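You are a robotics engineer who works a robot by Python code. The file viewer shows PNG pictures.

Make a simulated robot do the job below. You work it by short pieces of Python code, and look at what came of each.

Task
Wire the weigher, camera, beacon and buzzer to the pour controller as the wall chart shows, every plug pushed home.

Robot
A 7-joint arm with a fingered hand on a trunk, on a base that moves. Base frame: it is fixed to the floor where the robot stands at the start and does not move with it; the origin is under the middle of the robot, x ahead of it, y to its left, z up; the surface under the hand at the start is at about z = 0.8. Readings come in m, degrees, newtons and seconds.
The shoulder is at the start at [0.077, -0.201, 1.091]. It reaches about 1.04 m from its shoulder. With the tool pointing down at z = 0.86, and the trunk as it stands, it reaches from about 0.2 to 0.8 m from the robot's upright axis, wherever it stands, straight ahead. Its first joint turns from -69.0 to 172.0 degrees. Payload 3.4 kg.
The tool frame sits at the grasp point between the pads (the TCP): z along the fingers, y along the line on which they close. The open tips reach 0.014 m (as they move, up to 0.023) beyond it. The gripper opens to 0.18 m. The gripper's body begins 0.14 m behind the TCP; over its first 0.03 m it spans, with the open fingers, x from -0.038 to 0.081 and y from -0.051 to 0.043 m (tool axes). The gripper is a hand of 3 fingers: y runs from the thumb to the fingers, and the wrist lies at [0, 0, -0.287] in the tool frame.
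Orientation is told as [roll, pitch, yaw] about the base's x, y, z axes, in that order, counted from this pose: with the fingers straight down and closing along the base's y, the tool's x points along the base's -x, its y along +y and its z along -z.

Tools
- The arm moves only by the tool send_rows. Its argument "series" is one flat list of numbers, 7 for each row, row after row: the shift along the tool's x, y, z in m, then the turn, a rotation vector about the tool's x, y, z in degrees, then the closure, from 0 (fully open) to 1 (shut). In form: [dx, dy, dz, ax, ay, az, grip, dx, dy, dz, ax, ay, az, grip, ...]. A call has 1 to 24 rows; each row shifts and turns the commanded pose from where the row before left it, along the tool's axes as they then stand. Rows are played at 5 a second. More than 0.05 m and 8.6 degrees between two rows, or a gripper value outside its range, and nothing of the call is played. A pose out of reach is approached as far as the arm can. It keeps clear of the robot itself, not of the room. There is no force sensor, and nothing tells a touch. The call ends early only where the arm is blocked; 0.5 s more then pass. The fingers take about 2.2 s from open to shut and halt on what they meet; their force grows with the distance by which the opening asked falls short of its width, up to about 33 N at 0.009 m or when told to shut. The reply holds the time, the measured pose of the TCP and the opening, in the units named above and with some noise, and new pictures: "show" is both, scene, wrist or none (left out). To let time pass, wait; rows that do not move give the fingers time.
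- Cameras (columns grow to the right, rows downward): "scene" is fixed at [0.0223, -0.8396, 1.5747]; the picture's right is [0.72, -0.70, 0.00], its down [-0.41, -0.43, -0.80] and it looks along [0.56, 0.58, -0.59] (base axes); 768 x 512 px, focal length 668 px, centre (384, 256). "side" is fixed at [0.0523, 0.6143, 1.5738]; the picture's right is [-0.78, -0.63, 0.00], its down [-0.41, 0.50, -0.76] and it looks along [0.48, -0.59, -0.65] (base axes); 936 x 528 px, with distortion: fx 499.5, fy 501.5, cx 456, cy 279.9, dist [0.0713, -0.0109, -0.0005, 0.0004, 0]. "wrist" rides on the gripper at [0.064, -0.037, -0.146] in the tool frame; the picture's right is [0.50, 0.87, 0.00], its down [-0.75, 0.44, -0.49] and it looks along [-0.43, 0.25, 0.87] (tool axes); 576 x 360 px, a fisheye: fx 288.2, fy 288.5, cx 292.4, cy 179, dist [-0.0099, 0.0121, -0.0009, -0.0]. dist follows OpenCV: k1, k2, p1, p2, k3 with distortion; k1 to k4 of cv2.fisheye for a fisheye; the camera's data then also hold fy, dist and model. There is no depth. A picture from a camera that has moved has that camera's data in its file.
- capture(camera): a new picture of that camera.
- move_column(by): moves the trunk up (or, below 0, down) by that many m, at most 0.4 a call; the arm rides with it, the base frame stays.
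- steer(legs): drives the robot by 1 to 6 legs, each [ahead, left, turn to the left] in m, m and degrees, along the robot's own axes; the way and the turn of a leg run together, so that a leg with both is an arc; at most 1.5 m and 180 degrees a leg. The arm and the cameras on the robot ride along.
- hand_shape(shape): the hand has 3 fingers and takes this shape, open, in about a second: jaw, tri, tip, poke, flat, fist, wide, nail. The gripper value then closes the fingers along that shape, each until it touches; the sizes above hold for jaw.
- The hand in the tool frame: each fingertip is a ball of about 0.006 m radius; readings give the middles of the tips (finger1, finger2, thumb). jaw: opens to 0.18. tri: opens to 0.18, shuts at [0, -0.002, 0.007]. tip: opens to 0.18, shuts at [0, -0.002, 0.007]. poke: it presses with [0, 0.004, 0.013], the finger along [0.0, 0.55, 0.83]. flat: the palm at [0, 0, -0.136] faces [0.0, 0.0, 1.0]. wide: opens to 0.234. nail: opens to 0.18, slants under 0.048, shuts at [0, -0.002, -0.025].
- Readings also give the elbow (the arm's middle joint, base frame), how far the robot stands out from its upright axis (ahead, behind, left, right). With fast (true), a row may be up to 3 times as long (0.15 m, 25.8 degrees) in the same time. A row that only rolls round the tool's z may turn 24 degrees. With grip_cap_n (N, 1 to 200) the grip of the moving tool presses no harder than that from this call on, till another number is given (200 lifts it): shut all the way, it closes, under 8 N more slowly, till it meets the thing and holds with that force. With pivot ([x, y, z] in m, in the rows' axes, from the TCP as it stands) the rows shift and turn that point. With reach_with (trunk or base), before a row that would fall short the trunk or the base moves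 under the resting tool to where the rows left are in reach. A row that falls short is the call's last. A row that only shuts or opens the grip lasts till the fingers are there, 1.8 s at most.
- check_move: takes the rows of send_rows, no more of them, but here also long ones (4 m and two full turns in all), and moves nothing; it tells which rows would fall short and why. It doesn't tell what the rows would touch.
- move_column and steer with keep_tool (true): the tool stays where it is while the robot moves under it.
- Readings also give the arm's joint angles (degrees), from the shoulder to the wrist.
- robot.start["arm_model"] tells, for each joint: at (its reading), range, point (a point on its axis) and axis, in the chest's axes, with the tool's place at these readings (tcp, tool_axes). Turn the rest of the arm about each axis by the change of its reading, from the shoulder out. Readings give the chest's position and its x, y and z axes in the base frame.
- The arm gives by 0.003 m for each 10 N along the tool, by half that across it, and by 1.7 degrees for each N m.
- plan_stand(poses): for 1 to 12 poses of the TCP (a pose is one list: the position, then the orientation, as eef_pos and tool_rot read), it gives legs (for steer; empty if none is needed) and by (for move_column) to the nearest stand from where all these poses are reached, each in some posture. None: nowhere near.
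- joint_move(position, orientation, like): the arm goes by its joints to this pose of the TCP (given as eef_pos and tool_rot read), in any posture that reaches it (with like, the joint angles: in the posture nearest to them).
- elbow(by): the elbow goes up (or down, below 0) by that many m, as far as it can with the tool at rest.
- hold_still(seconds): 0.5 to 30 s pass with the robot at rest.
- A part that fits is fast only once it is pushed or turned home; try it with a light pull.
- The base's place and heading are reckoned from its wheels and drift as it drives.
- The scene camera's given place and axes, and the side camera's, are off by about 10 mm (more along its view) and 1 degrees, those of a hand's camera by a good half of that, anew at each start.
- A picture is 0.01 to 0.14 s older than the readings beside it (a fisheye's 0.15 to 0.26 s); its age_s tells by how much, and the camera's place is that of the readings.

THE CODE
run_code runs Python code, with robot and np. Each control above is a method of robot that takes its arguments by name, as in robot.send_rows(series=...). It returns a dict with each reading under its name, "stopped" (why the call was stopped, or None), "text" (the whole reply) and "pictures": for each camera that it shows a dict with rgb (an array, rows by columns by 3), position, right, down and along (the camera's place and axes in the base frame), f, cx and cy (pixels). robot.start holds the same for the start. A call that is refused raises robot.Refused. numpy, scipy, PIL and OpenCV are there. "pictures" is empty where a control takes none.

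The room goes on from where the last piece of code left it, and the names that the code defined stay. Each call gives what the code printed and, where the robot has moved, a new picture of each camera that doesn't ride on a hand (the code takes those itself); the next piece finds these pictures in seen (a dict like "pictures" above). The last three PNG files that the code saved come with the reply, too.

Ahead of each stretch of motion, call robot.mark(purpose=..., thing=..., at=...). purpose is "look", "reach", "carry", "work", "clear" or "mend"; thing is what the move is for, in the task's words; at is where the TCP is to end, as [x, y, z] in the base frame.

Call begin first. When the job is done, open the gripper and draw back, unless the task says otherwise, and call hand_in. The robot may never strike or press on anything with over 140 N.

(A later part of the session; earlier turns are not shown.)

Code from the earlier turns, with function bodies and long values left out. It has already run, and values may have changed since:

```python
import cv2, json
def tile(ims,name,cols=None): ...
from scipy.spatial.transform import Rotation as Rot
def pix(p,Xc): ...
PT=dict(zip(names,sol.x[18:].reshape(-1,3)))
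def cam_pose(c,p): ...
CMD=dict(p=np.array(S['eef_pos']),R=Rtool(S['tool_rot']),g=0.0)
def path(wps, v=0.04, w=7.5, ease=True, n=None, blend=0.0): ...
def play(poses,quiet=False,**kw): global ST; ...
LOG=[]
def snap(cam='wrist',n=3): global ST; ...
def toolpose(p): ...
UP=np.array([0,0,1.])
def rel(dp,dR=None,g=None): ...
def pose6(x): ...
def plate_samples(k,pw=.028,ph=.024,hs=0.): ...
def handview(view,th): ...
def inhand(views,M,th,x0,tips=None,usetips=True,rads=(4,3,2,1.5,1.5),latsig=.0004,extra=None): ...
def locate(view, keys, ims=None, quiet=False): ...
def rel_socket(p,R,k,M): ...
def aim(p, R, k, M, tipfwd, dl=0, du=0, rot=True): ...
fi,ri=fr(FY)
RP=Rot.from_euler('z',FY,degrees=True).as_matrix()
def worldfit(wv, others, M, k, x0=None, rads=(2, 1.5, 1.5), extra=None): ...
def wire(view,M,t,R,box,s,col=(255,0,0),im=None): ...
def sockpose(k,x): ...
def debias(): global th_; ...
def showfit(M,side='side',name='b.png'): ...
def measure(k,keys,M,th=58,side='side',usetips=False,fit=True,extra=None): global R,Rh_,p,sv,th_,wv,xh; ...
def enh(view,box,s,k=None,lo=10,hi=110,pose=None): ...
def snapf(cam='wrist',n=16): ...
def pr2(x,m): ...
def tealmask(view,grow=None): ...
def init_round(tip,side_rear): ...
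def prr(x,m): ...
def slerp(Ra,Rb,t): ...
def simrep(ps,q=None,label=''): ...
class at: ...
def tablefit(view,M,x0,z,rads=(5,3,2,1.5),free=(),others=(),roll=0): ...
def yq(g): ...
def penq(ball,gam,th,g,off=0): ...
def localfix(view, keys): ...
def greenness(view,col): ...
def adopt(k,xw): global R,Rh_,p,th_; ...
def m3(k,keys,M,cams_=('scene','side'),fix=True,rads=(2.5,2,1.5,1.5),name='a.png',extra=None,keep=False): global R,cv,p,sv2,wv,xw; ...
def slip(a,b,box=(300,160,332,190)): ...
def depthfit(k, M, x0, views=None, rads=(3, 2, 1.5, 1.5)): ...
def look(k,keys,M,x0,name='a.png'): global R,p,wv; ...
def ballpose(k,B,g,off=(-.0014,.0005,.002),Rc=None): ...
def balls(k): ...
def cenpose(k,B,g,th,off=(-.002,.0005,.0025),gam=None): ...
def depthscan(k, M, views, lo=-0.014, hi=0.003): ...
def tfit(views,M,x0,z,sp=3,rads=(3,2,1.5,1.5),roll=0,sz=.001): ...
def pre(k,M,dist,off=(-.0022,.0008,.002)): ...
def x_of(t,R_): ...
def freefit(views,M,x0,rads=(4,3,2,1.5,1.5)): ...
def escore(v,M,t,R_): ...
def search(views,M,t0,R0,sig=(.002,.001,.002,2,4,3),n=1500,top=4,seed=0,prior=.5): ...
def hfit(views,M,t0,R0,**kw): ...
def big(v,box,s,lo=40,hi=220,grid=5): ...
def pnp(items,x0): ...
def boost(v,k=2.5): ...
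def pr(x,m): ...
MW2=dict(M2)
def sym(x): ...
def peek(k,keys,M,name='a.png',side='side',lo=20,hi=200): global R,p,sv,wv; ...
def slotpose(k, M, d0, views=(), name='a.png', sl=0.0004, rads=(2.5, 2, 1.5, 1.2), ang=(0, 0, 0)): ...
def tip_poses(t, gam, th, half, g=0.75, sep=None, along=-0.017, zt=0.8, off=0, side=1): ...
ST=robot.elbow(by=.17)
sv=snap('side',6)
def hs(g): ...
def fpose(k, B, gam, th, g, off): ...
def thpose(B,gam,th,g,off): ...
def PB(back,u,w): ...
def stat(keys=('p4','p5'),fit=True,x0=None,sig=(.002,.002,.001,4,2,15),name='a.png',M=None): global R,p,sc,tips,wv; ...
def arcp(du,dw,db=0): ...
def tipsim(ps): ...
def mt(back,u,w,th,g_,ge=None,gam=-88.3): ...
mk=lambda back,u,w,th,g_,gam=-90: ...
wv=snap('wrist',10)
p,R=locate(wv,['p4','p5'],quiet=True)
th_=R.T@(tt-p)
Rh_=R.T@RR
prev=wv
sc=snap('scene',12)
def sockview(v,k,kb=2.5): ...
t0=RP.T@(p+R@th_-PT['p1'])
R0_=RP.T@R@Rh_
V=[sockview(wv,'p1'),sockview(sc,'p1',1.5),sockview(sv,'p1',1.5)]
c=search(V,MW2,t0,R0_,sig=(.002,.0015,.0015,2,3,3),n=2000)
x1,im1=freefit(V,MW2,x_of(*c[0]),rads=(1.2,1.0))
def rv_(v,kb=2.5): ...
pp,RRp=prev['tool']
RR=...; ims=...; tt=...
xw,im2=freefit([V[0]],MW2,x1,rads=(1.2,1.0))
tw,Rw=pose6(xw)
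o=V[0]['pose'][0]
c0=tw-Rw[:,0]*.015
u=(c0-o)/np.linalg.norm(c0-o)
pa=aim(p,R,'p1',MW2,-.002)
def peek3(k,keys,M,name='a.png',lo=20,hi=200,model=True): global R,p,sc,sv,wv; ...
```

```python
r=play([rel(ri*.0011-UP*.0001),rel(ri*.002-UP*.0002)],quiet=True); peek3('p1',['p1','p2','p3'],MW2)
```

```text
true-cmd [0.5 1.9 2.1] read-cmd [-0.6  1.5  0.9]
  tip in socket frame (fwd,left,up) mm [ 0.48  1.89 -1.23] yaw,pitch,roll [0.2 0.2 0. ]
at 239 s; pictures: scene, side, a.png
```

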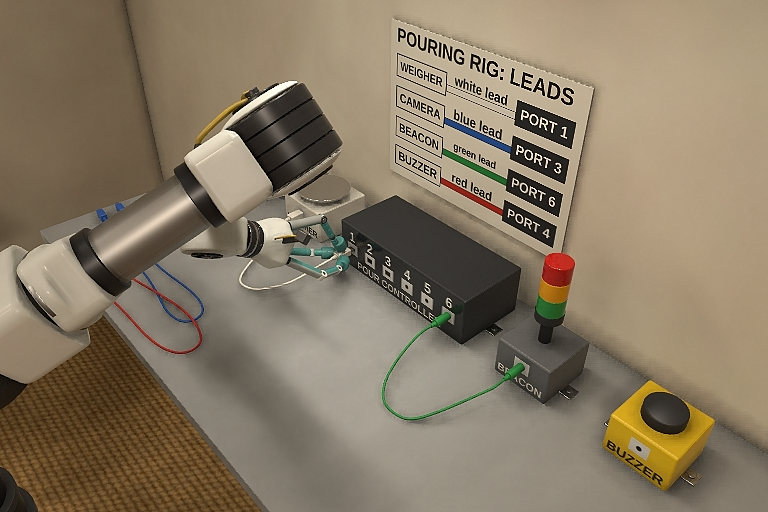

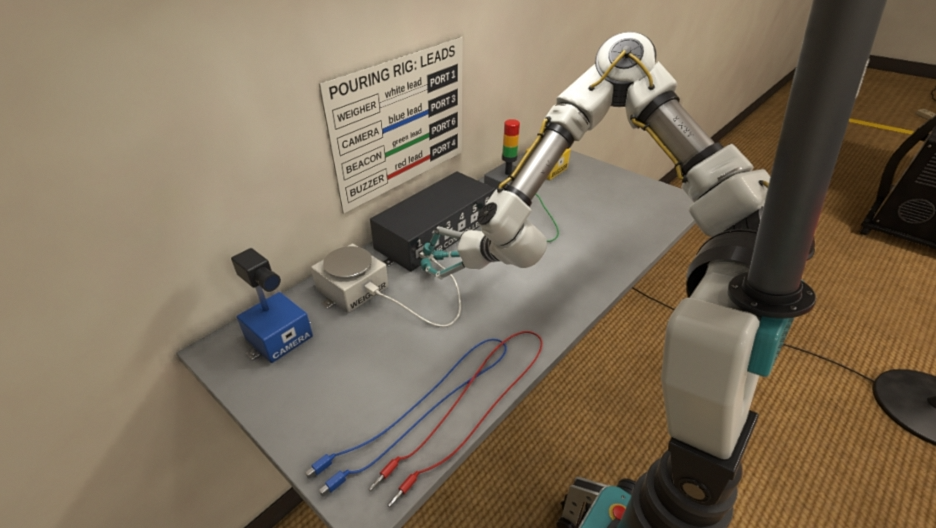

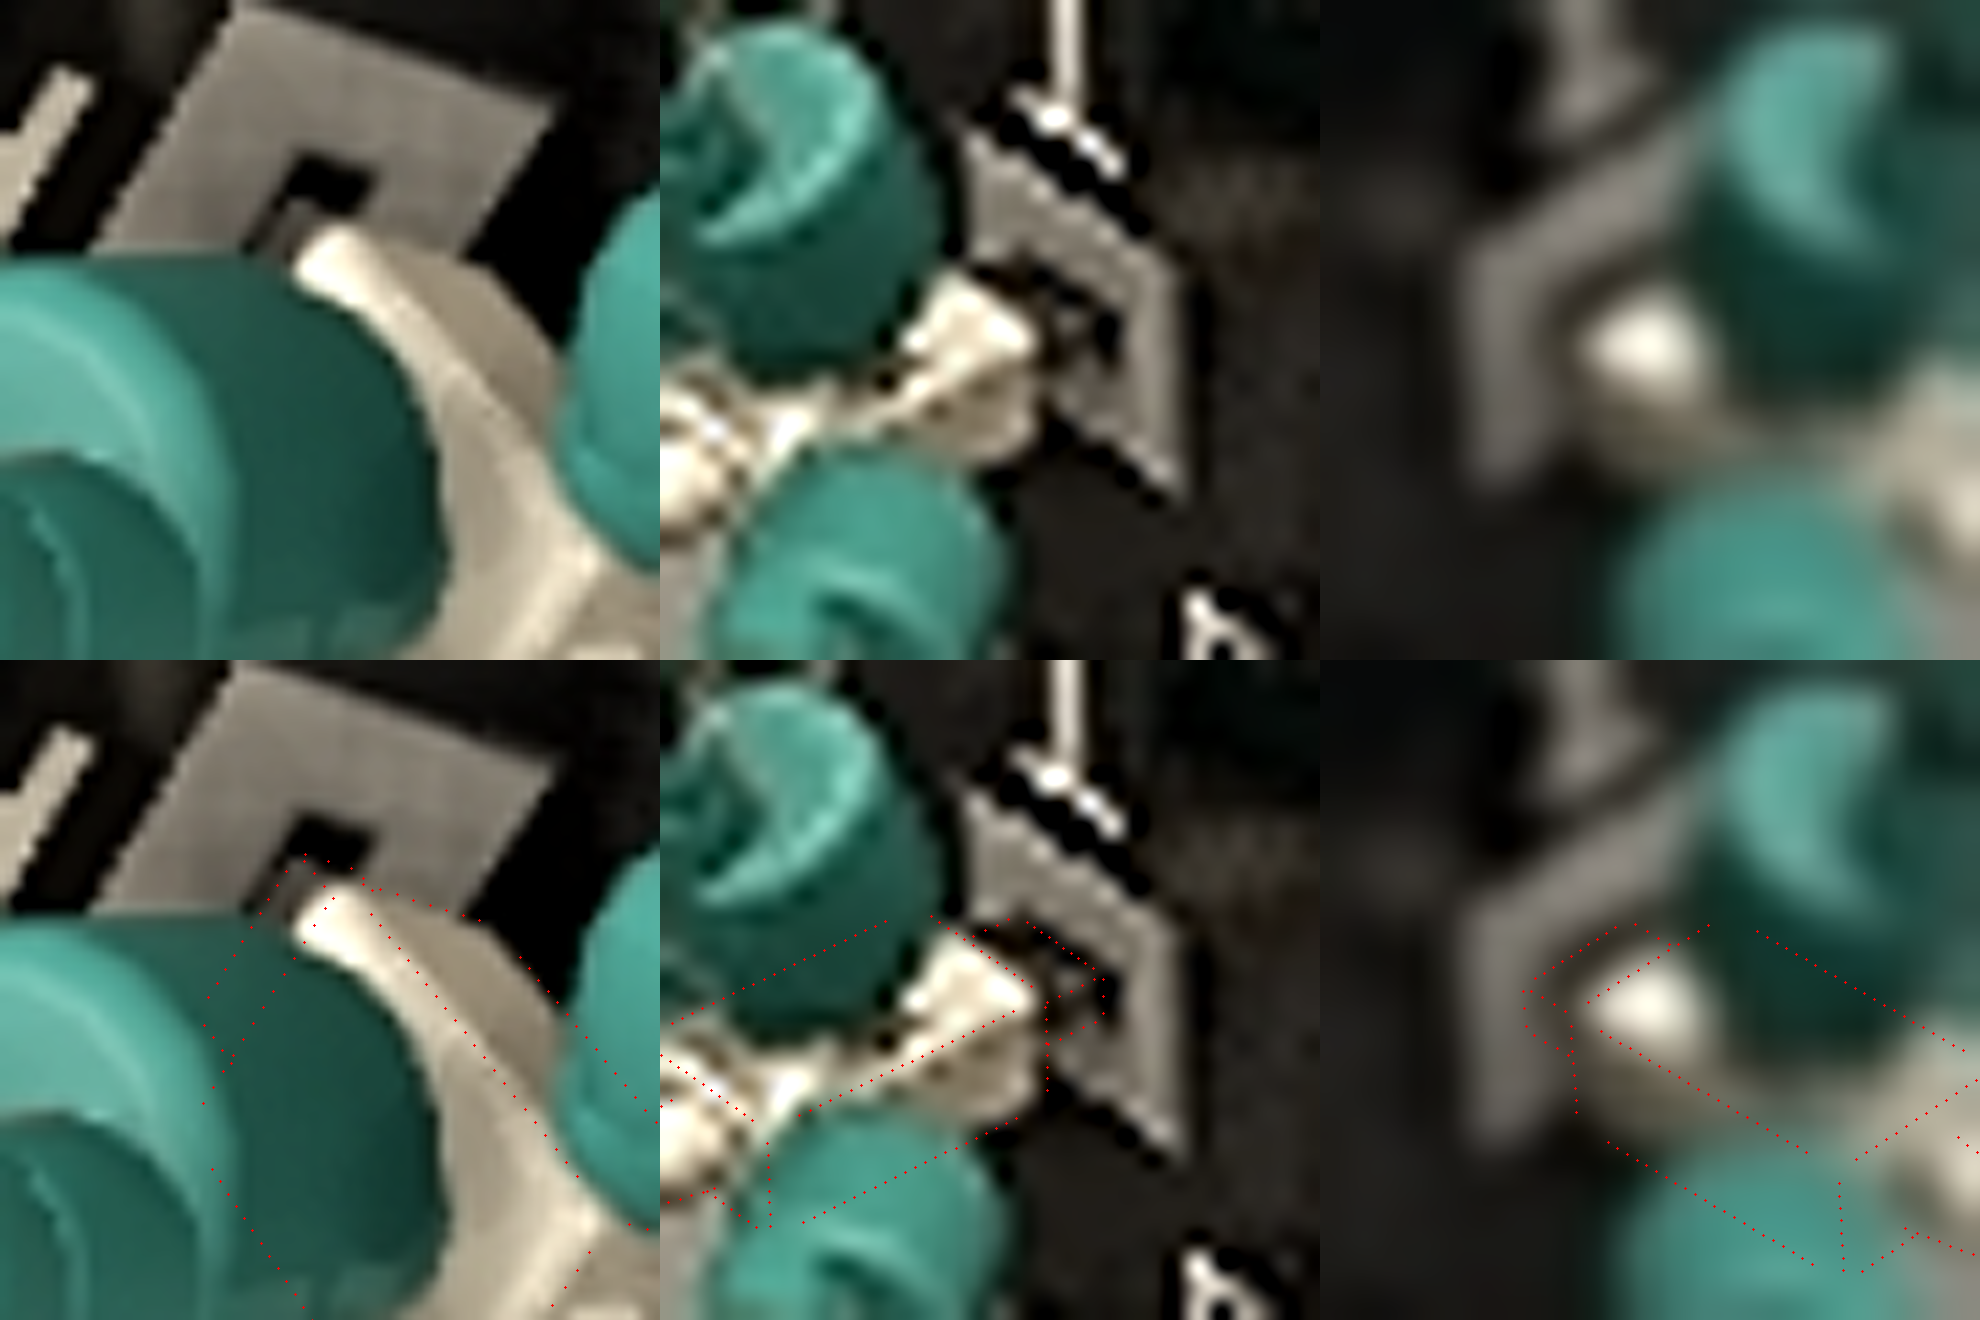

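```python
r=play([rel(ri*.0013+UP*.0002),rel(ri*.0014+UP*.0002+fi*.0003)],quiet=True); peek3('p1',['p1','p2','p3'],MW2)
```

```text
true-cmd [-0.1  2.2  1.8] read-cmd [-0.4  1.5  2.3]
  tip in socket frame (fwd,left,up) mm [ 0.23  0.86 -1.45] yaw,pitch,roll [0.3 0.3 0.1]
at 239 s; pictures: scene, side, a.png
```

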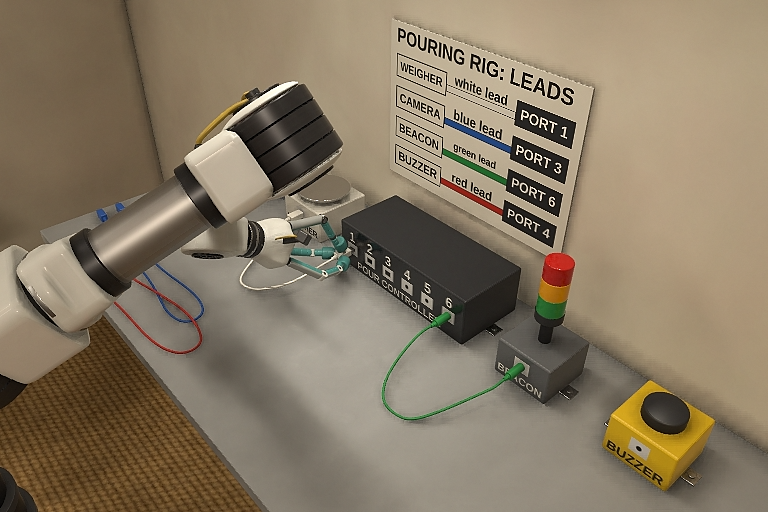

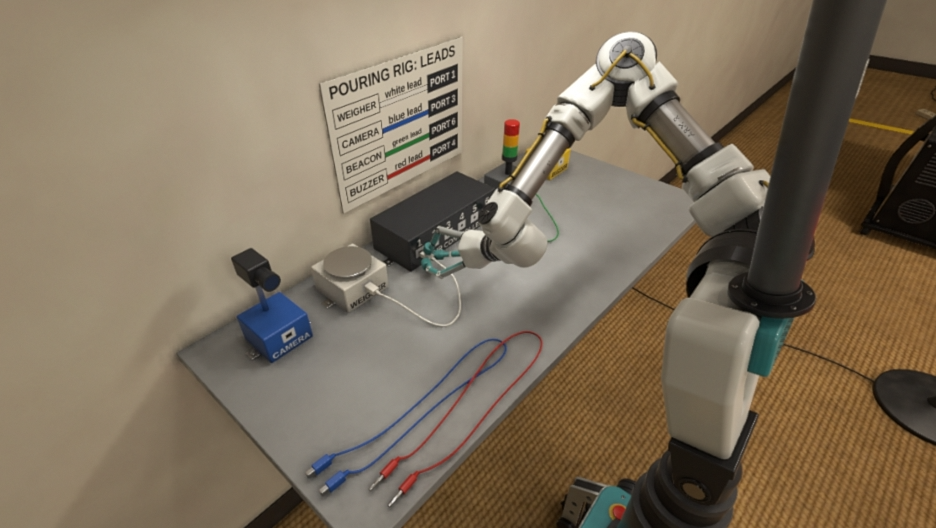

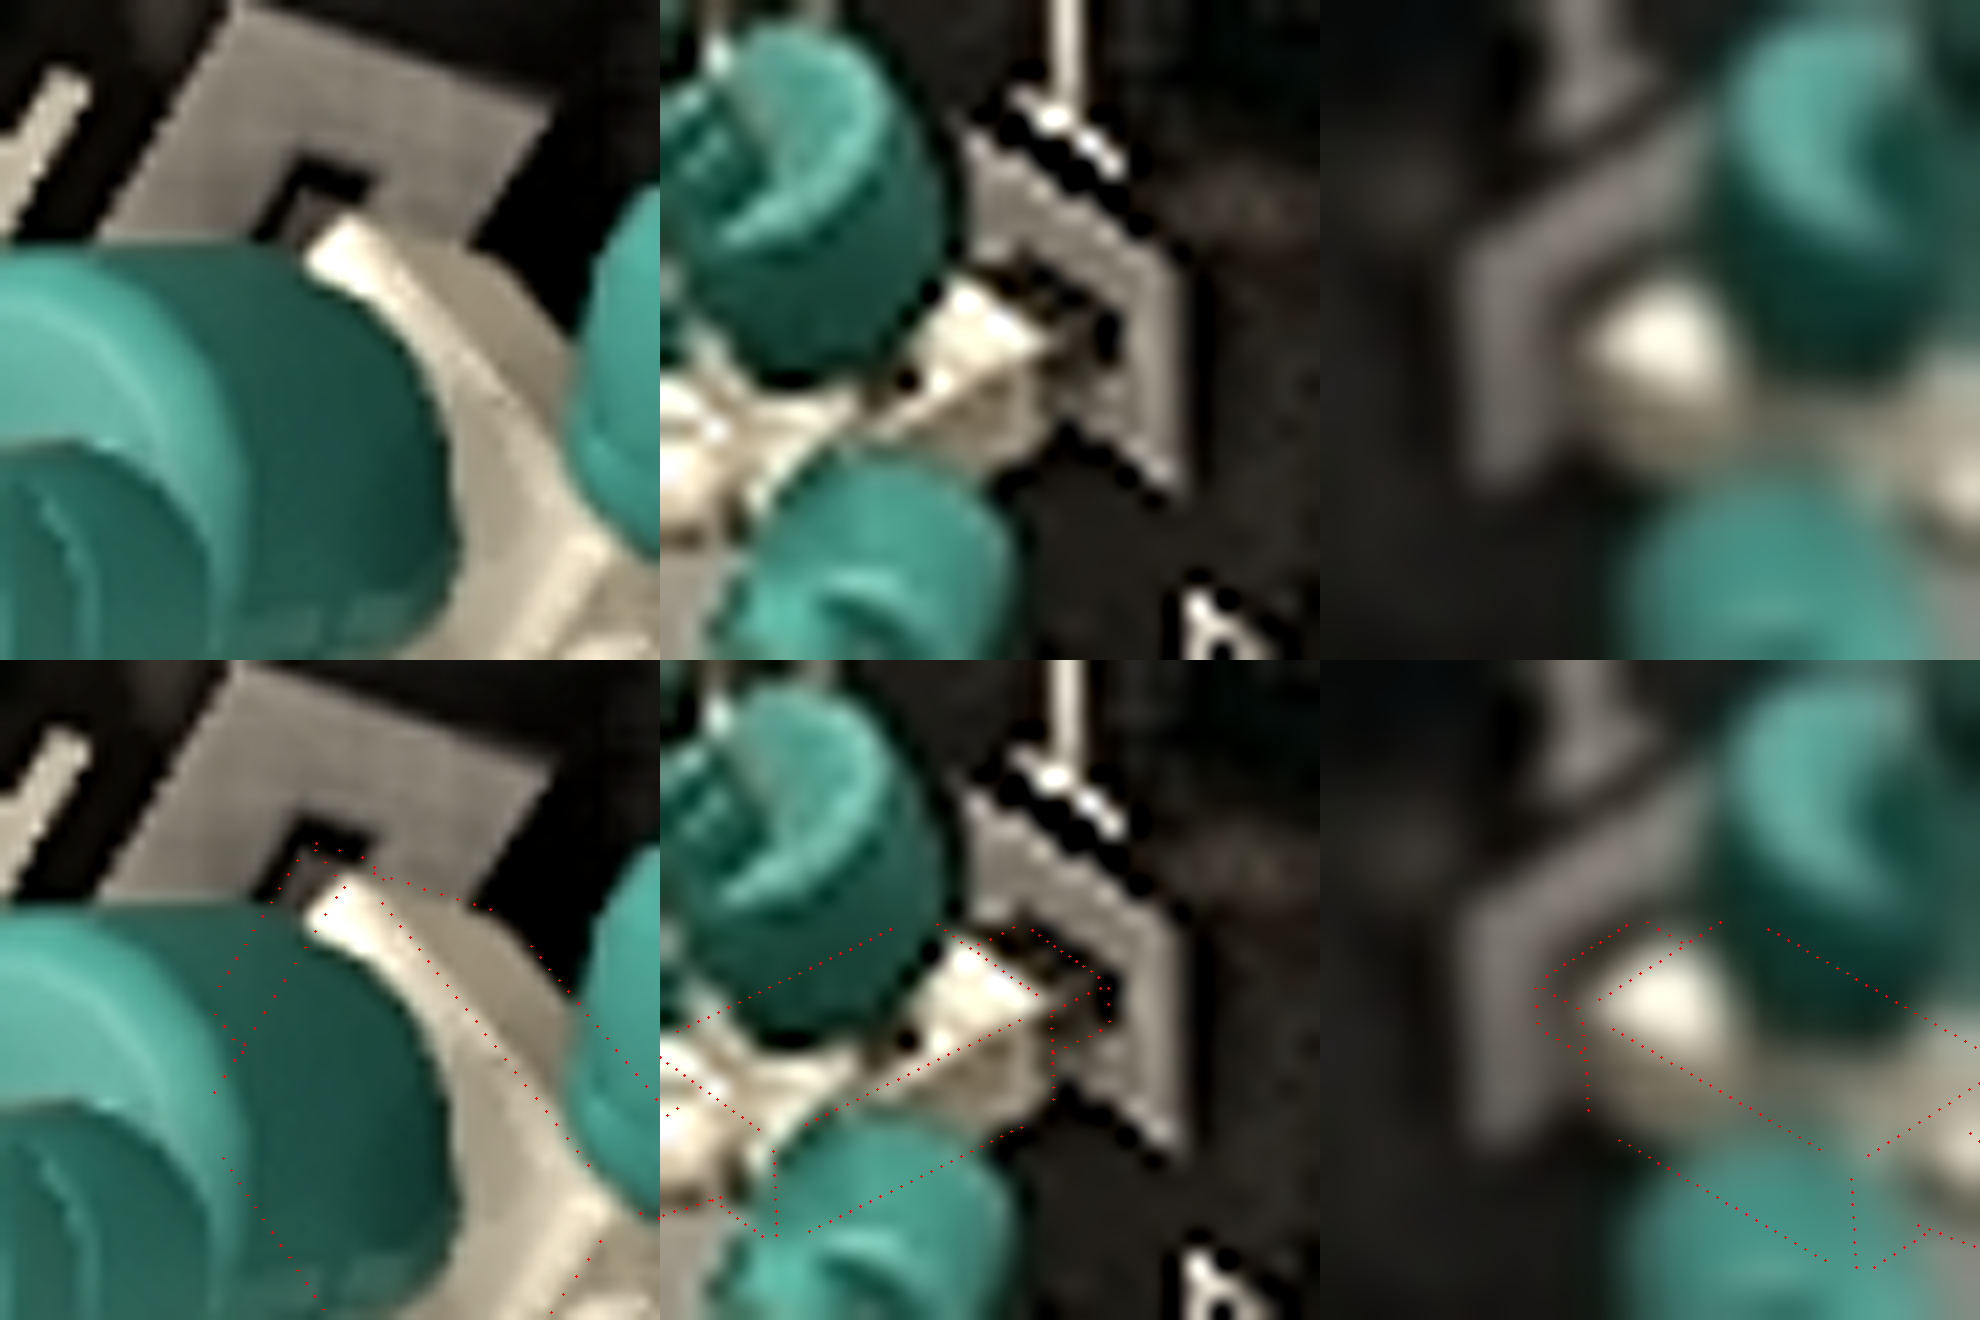

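```python
robot.mark(purpose='work',thing='white lead plug into port 1',at=(CMD['p']+.009*fi).round(3).tolist())
prev=wv
r=play([rel(fi*.0006+UP*.0006+ri*.0002),rel(fi*.002+UP*.0008+ri*.0002),rel(fi*.004+UP*.0008+ri*.0002),rel(fi*.0055+UP*.0008+ri*.0002)],quiet=True); peek3('p1',['p1','p2','p3'],MW2); slip(prev,wv)
```

```text
true-cmd [-2.   1.9  0.5] read-cmd [-2.7  2.2  1.3]
  tip in socket frame (fwd,left,up) mm [ 3.77  0.34 -1.91] yaw,pitch,roll [ 0.2  0.3 -0.2]
  plug shift in wrist picture px [0.25 0.75]
at 259 s; pictures: scene, side, a.png
```

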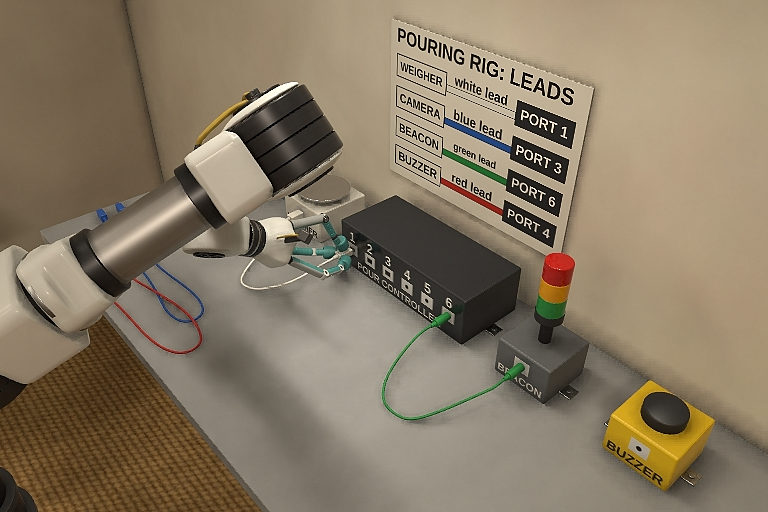

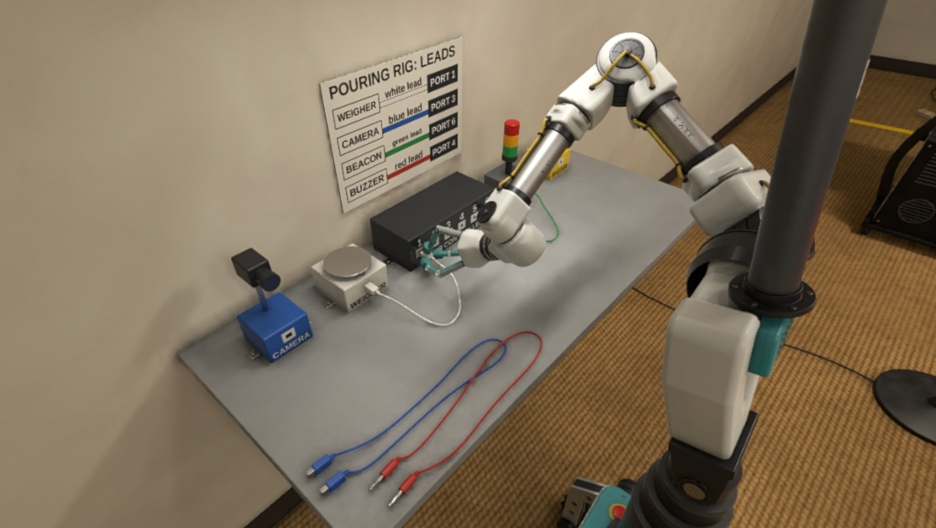

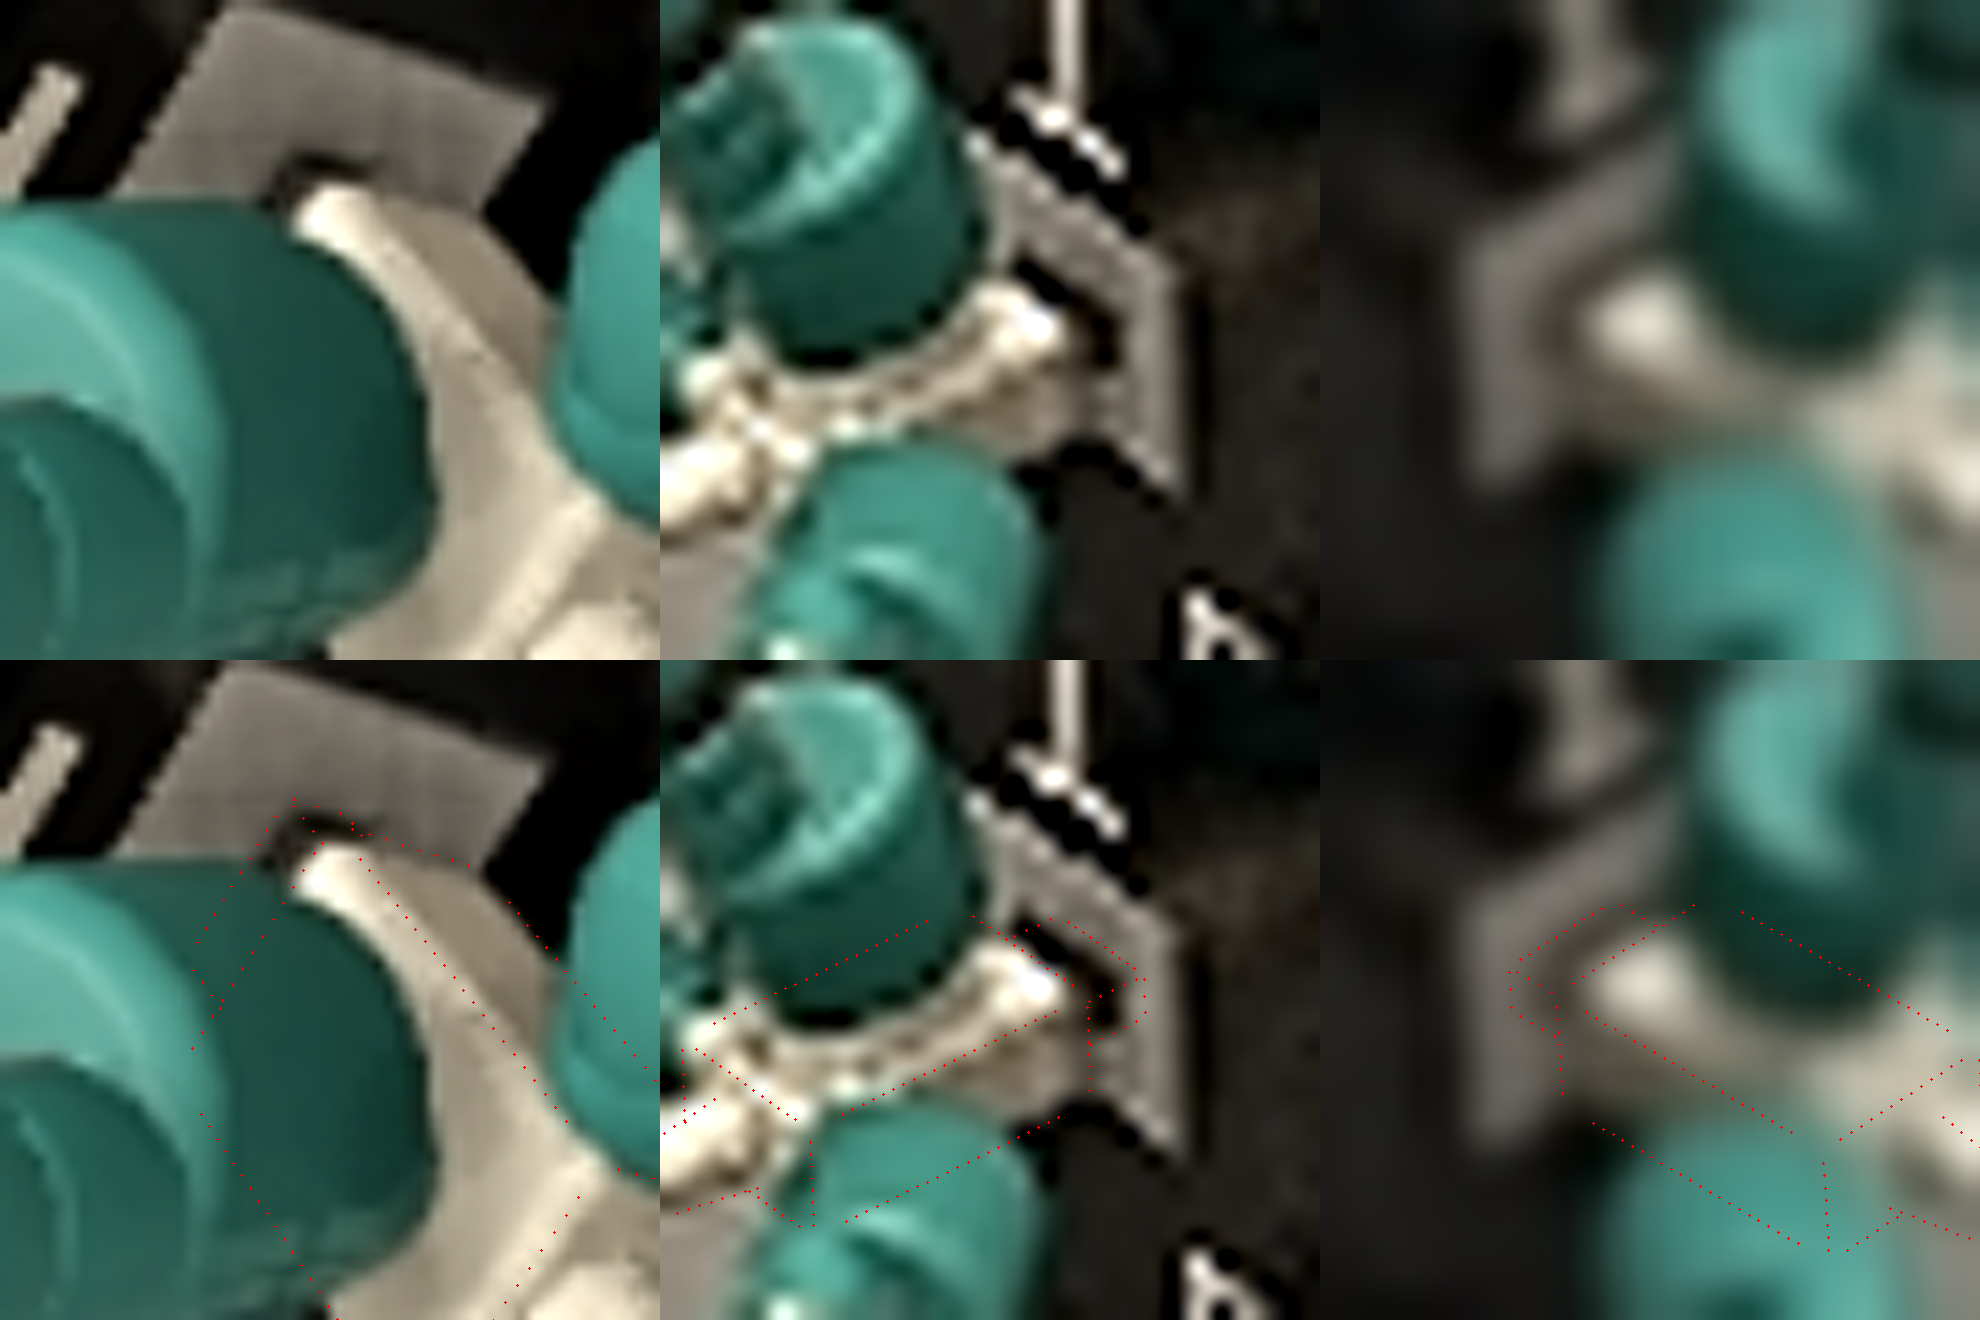

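```python
localfix(sc,['p1','p2','p3'])
x=slotpose('p1',MW2,-.0062,views=[sc],name='a.png')
x=slotpose('p1',MW2,-.0075,views=[sc],name=None)
```

```text
scene p1 [0.25 0.14] 73
   scene p2 [0.12 0.07] 92
   scene p3 [0.18 0.07] 92
  body front [-8.81 -0.64  0.13] tip [-2.62 -0.46 -0.2 ] ypr [1.6 3.1 2.2] sd [0.41 0.2  0.31] [0.4 0.5 0.8]
  balls in plug frame [[-21.8, -11.5, -2.3], [-21.2, 15.8, -3.6], [-15.5, 2.4, 7.9]]
  body front [-7.39 -0.39  0.15] tip [ 0.11 -0.3   0.03] ypr [0.7 0.9 3.3] sd [0.37 0.18 0.3 ] [0.4 0.5 0.8]
  balls in plug frame [[-23.1, -12.1, -1.3], [-23.0, 15.3, -3.1], [-16.6, 2.1, 8.4]]
at 259 s; pictures: a.png
```

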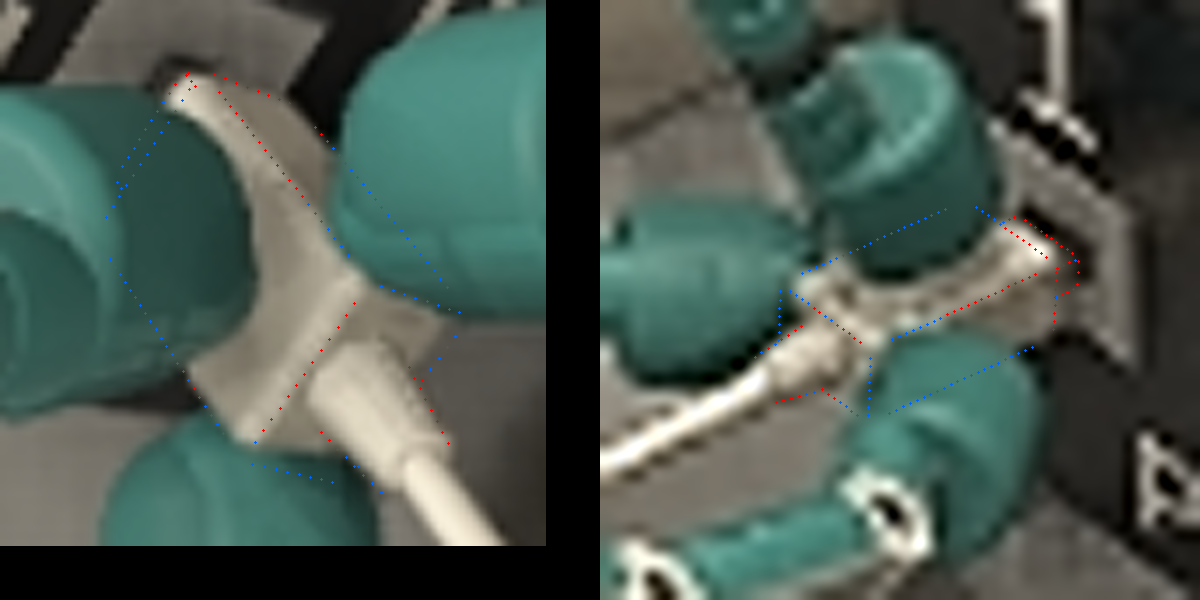

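```python
out=[]
for v,k in [(LOG[193],'pW'),(LOG[195],'pW'),(LOG[197],'pW'),(prev,'p1'),(wv,'p1')]:
    o,Rc=v['rpose']; u=pix(v,(PT[k]-o)@Rc)[0]; b=np.array([u[0]-15,u[1]-22,u[0]+29,u[1]+22]).round().astype(int)
    im=big(v,b,14,0,200,0)
    for d,col in ((-.0085,(255,0,0)),(-.0055,(0,255,0)),(0,(0,128,255))):
        X=np.array([PT[k]+d*fi+ri*.0089+UP*z for z in np.linspace(-.0057,.0057,12)]+[PT[k]+d*fi+ri*y+UP*.0057 for y in np.linspace(0,.0089,8)])
        for q in pix(v,(X-o)@Rc): cv2.circle(im,tuple(((q-b[:2]+.5)*14).astype(int)),2,col,-1)
    out.append(im); print(v['id'],(RP.T@(o-PT[k])*1e3).round(1))
tile(out,'a.png',3)
```

```text
193 [-134.8  -50.7  119.3]
195 [-130.4  -50.9  119.2]
197 [-127.   -50.8  121.3]
261 [-132.   -61.8  111.5]
264 [-128.6  -61.6  111.3]
at 259 s; pictures: a.png
```

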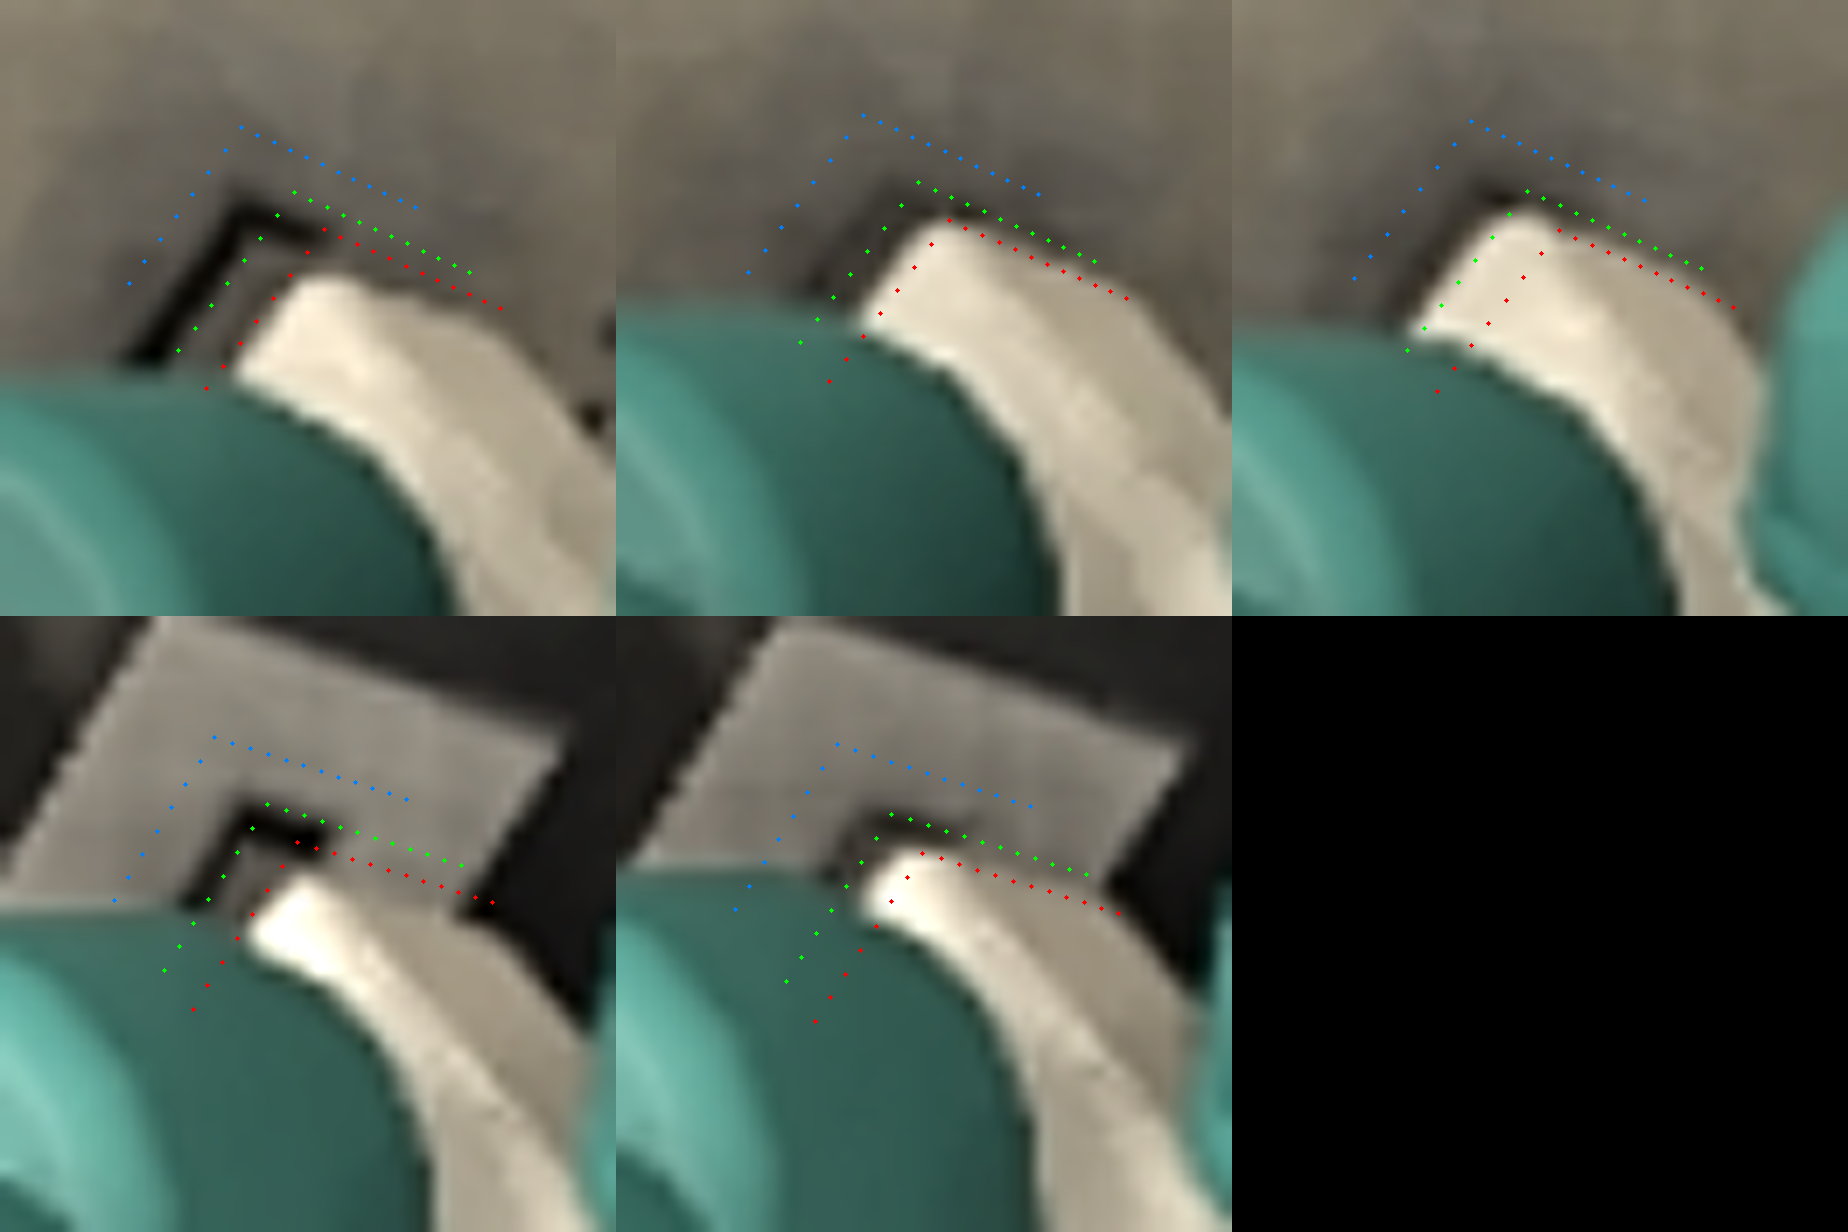

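```python
def depthpic(k,keys,W=.0089,H=.0057,name='a.png',ds=(-.006,-.003,0),n=5):
    global wv,sc,p,R
    wv=snap(n=n); sc=snap('scene',n); p,R=locate(wv,keys,quiet=True)
    print('  true-cmd',(RP.T@(p-CMD['p'])*1e3).round(1),'read-cmd',(RP.T@(toolpose(wv)[0]-CMD['p'])*1e3).round(1),'hand',(RP.T@(p-PT[k])*1e3).round(1)); balls(k)
    out=[]
    for v,bx,s in ((wv,(-20,-25,55,60),11),(sc,(-24,-18,10,18),26)):
        o,Rc=v['rpose'] if 'rpose' in v else cam_pose(v['cam'],v); u=pix(v,(PT[k]-o)@Rc)[0]; b=(np.r_[u,u]+bx).round().astype(int); im=big(v,b,s,0,220,0)
        for d,col in zip(ds,((255,0,0),(0,255,0),(0,128,255))):
            X=np.array([PT[k]+d*fi+ri*W+UP*z for z in np.linspace(-H,H,10)]+[PT[k]+d*fi+ri*y+UP*H for y in np.linspace(-W,W,14)])
            for q in pix(v,(X-o)@Rc): cv2.circle(im,tuple(((q-b[:2]+.5)*s).astype(int)),2,col,-1)
        out.append(im)
    tile(out,name)
prev=wv
r=play([rel(0*fi,g=.96),rel(fi*.002+UP*.0003,g=.96),rel(fi*.004+UP*.0007+ri*.0003,g=.96),rel(fi*.006+UP*.001+ri*.0006,g=.96)],grip_cap_n=15)
depthpic('p1',['p1','p2','p3']); slip(prev,wv)
```

```text
t 262.9 pos [0.6809, -0.0841, 0.8544] rot [-56.9, 0.9, 88.6] w 0.0191 stop None
  tips [[0.0118, 0.0024, 0.0059], [-0.0131, 0.0042, 0.0043], [0.0001, -0.0044, 0.003]] q [130.6, 23.3, -129.4, 119.8, -140.2, 67.8, 116.9]
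  err mm [-5.8176  1.0155  2.2388] deg [-0.12  0.42  0.12]
  true-cmd [-4.3  2.2  1.8] read-cmd [-5.   0.3  2.8] hand [-29.5   0.1   6.8]
  balls in socket frame [[-25.4, -11.6, 1.8], [-28.7, 13.1, 0.8], [-24.6, 0.2, 8.9]]
  plug shift in wrist picture px [0.75 0.5 ]
at 263 s; pictures: scene, side, a.png
```

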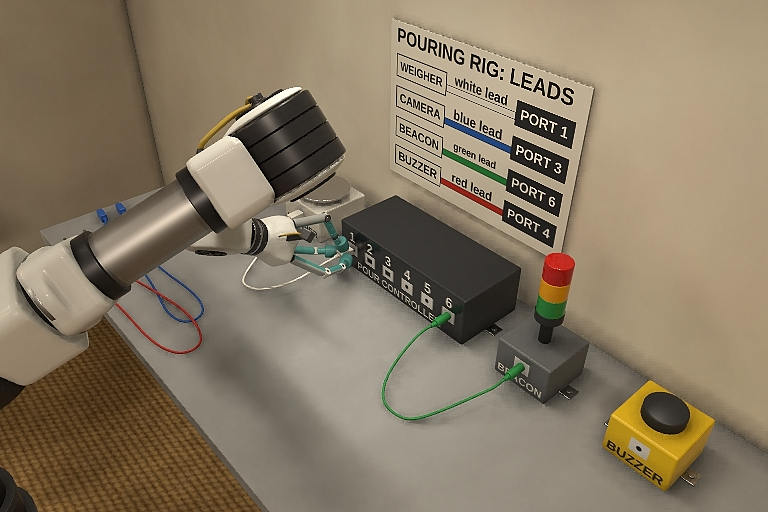

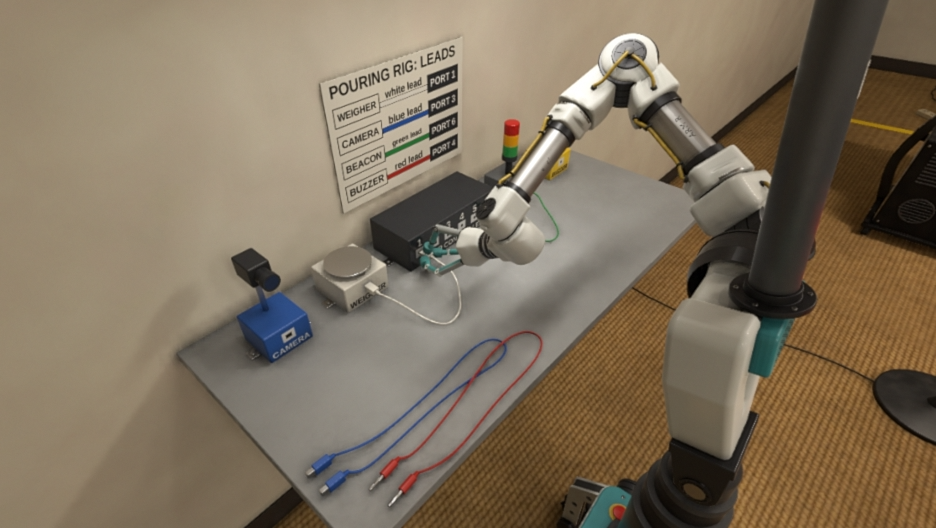

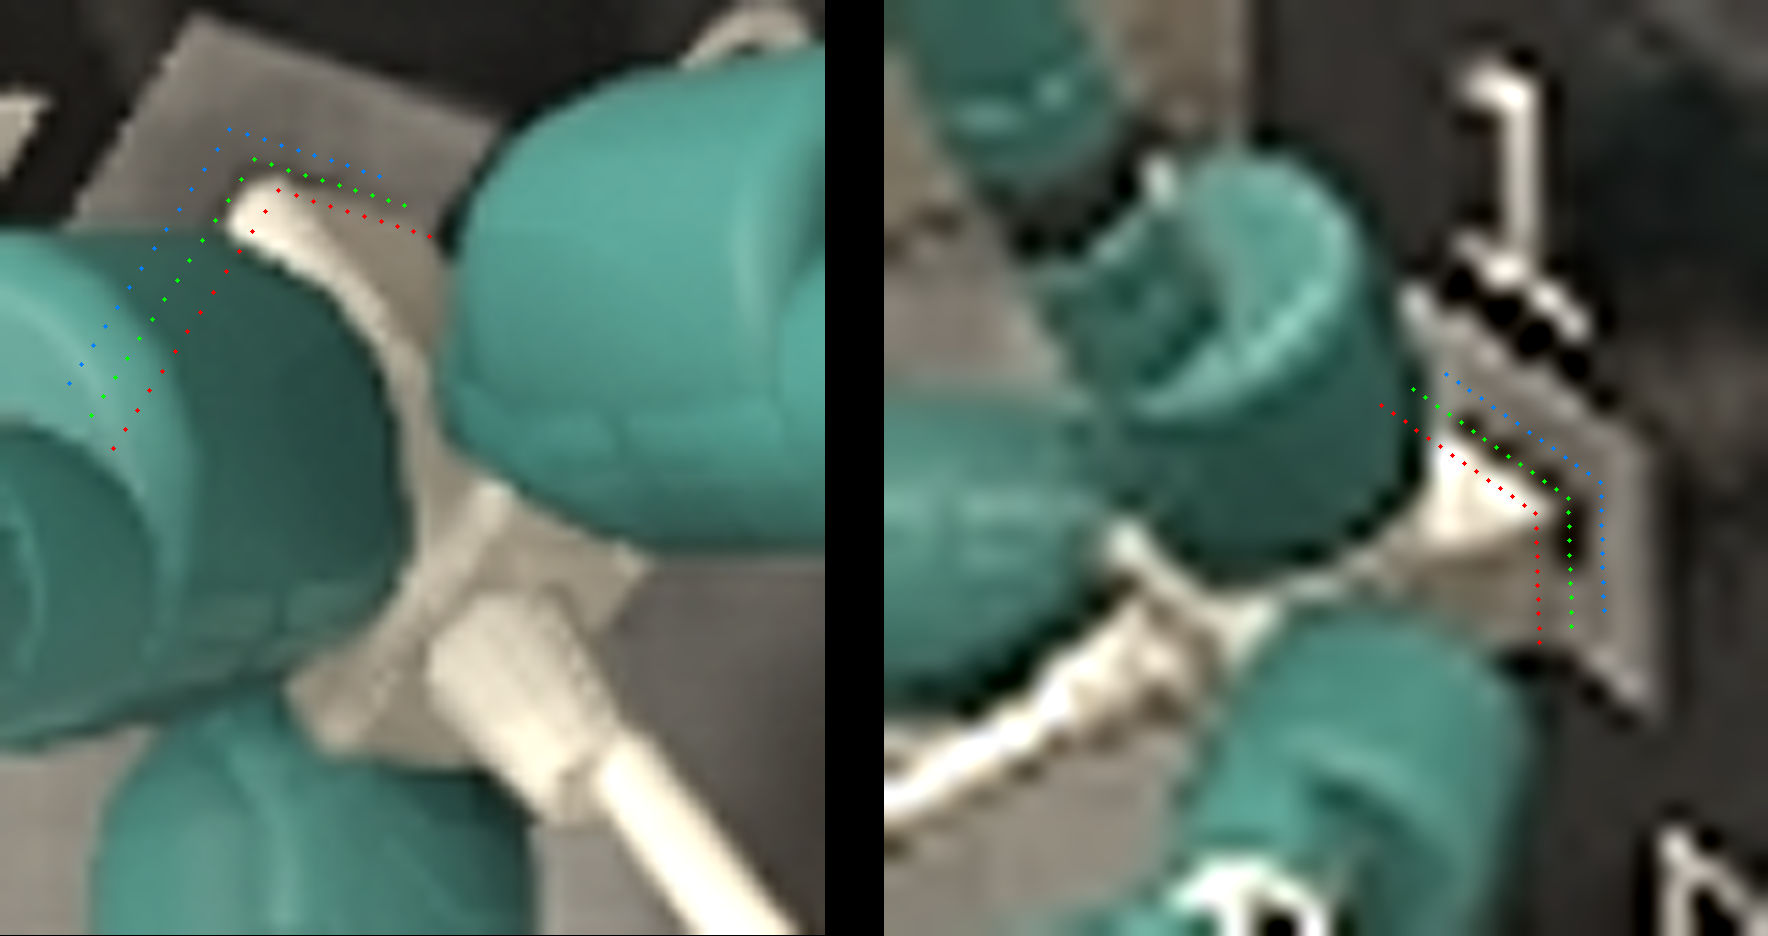

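```python
prev=wv
r=play([rel(fi*.002+UP*.0001+ri*.0003),rel(fi*.004+UP*.0002+ri*.0006),rel(fi*.0055+UP*.0003+ri*.0008)],grip_cap_n=18)
depthpic('p1',['p1','p2','p3']); slip(prev,wv)
```

```text
t 264.0 pos [0.685, -0.0845, 0.8553] rot [-56.8, 0.9, 88.6] w 0.0203 stop None
  tips [[0.012, 0.0037, 0.005], [-0.0131, 0.0042, 0.0043], [-0.0007, -0.0038, 0.0012]] q [130.6, 23.7, -129.5, 119.1, -140.3, 67.0, 116.2]
  err mm [-7.1526  1.7773  2.8388] deg [-0.12  0.52  0.12]
  true-cmd [-8.6  1.5  2.6] read-cmd [-6.2  0.9  1.7] hand [-28.3  -1.4   7.9]
  balls in socket frame [[-25.6, -13.4, 2.3], [-27.6, 11.6, 1.9], [-25.2, -0.6, 10.5]]
  plug shift in wrist picture px [1.25 1.75]
at 264 s; pictures: scene, side, a.png
```

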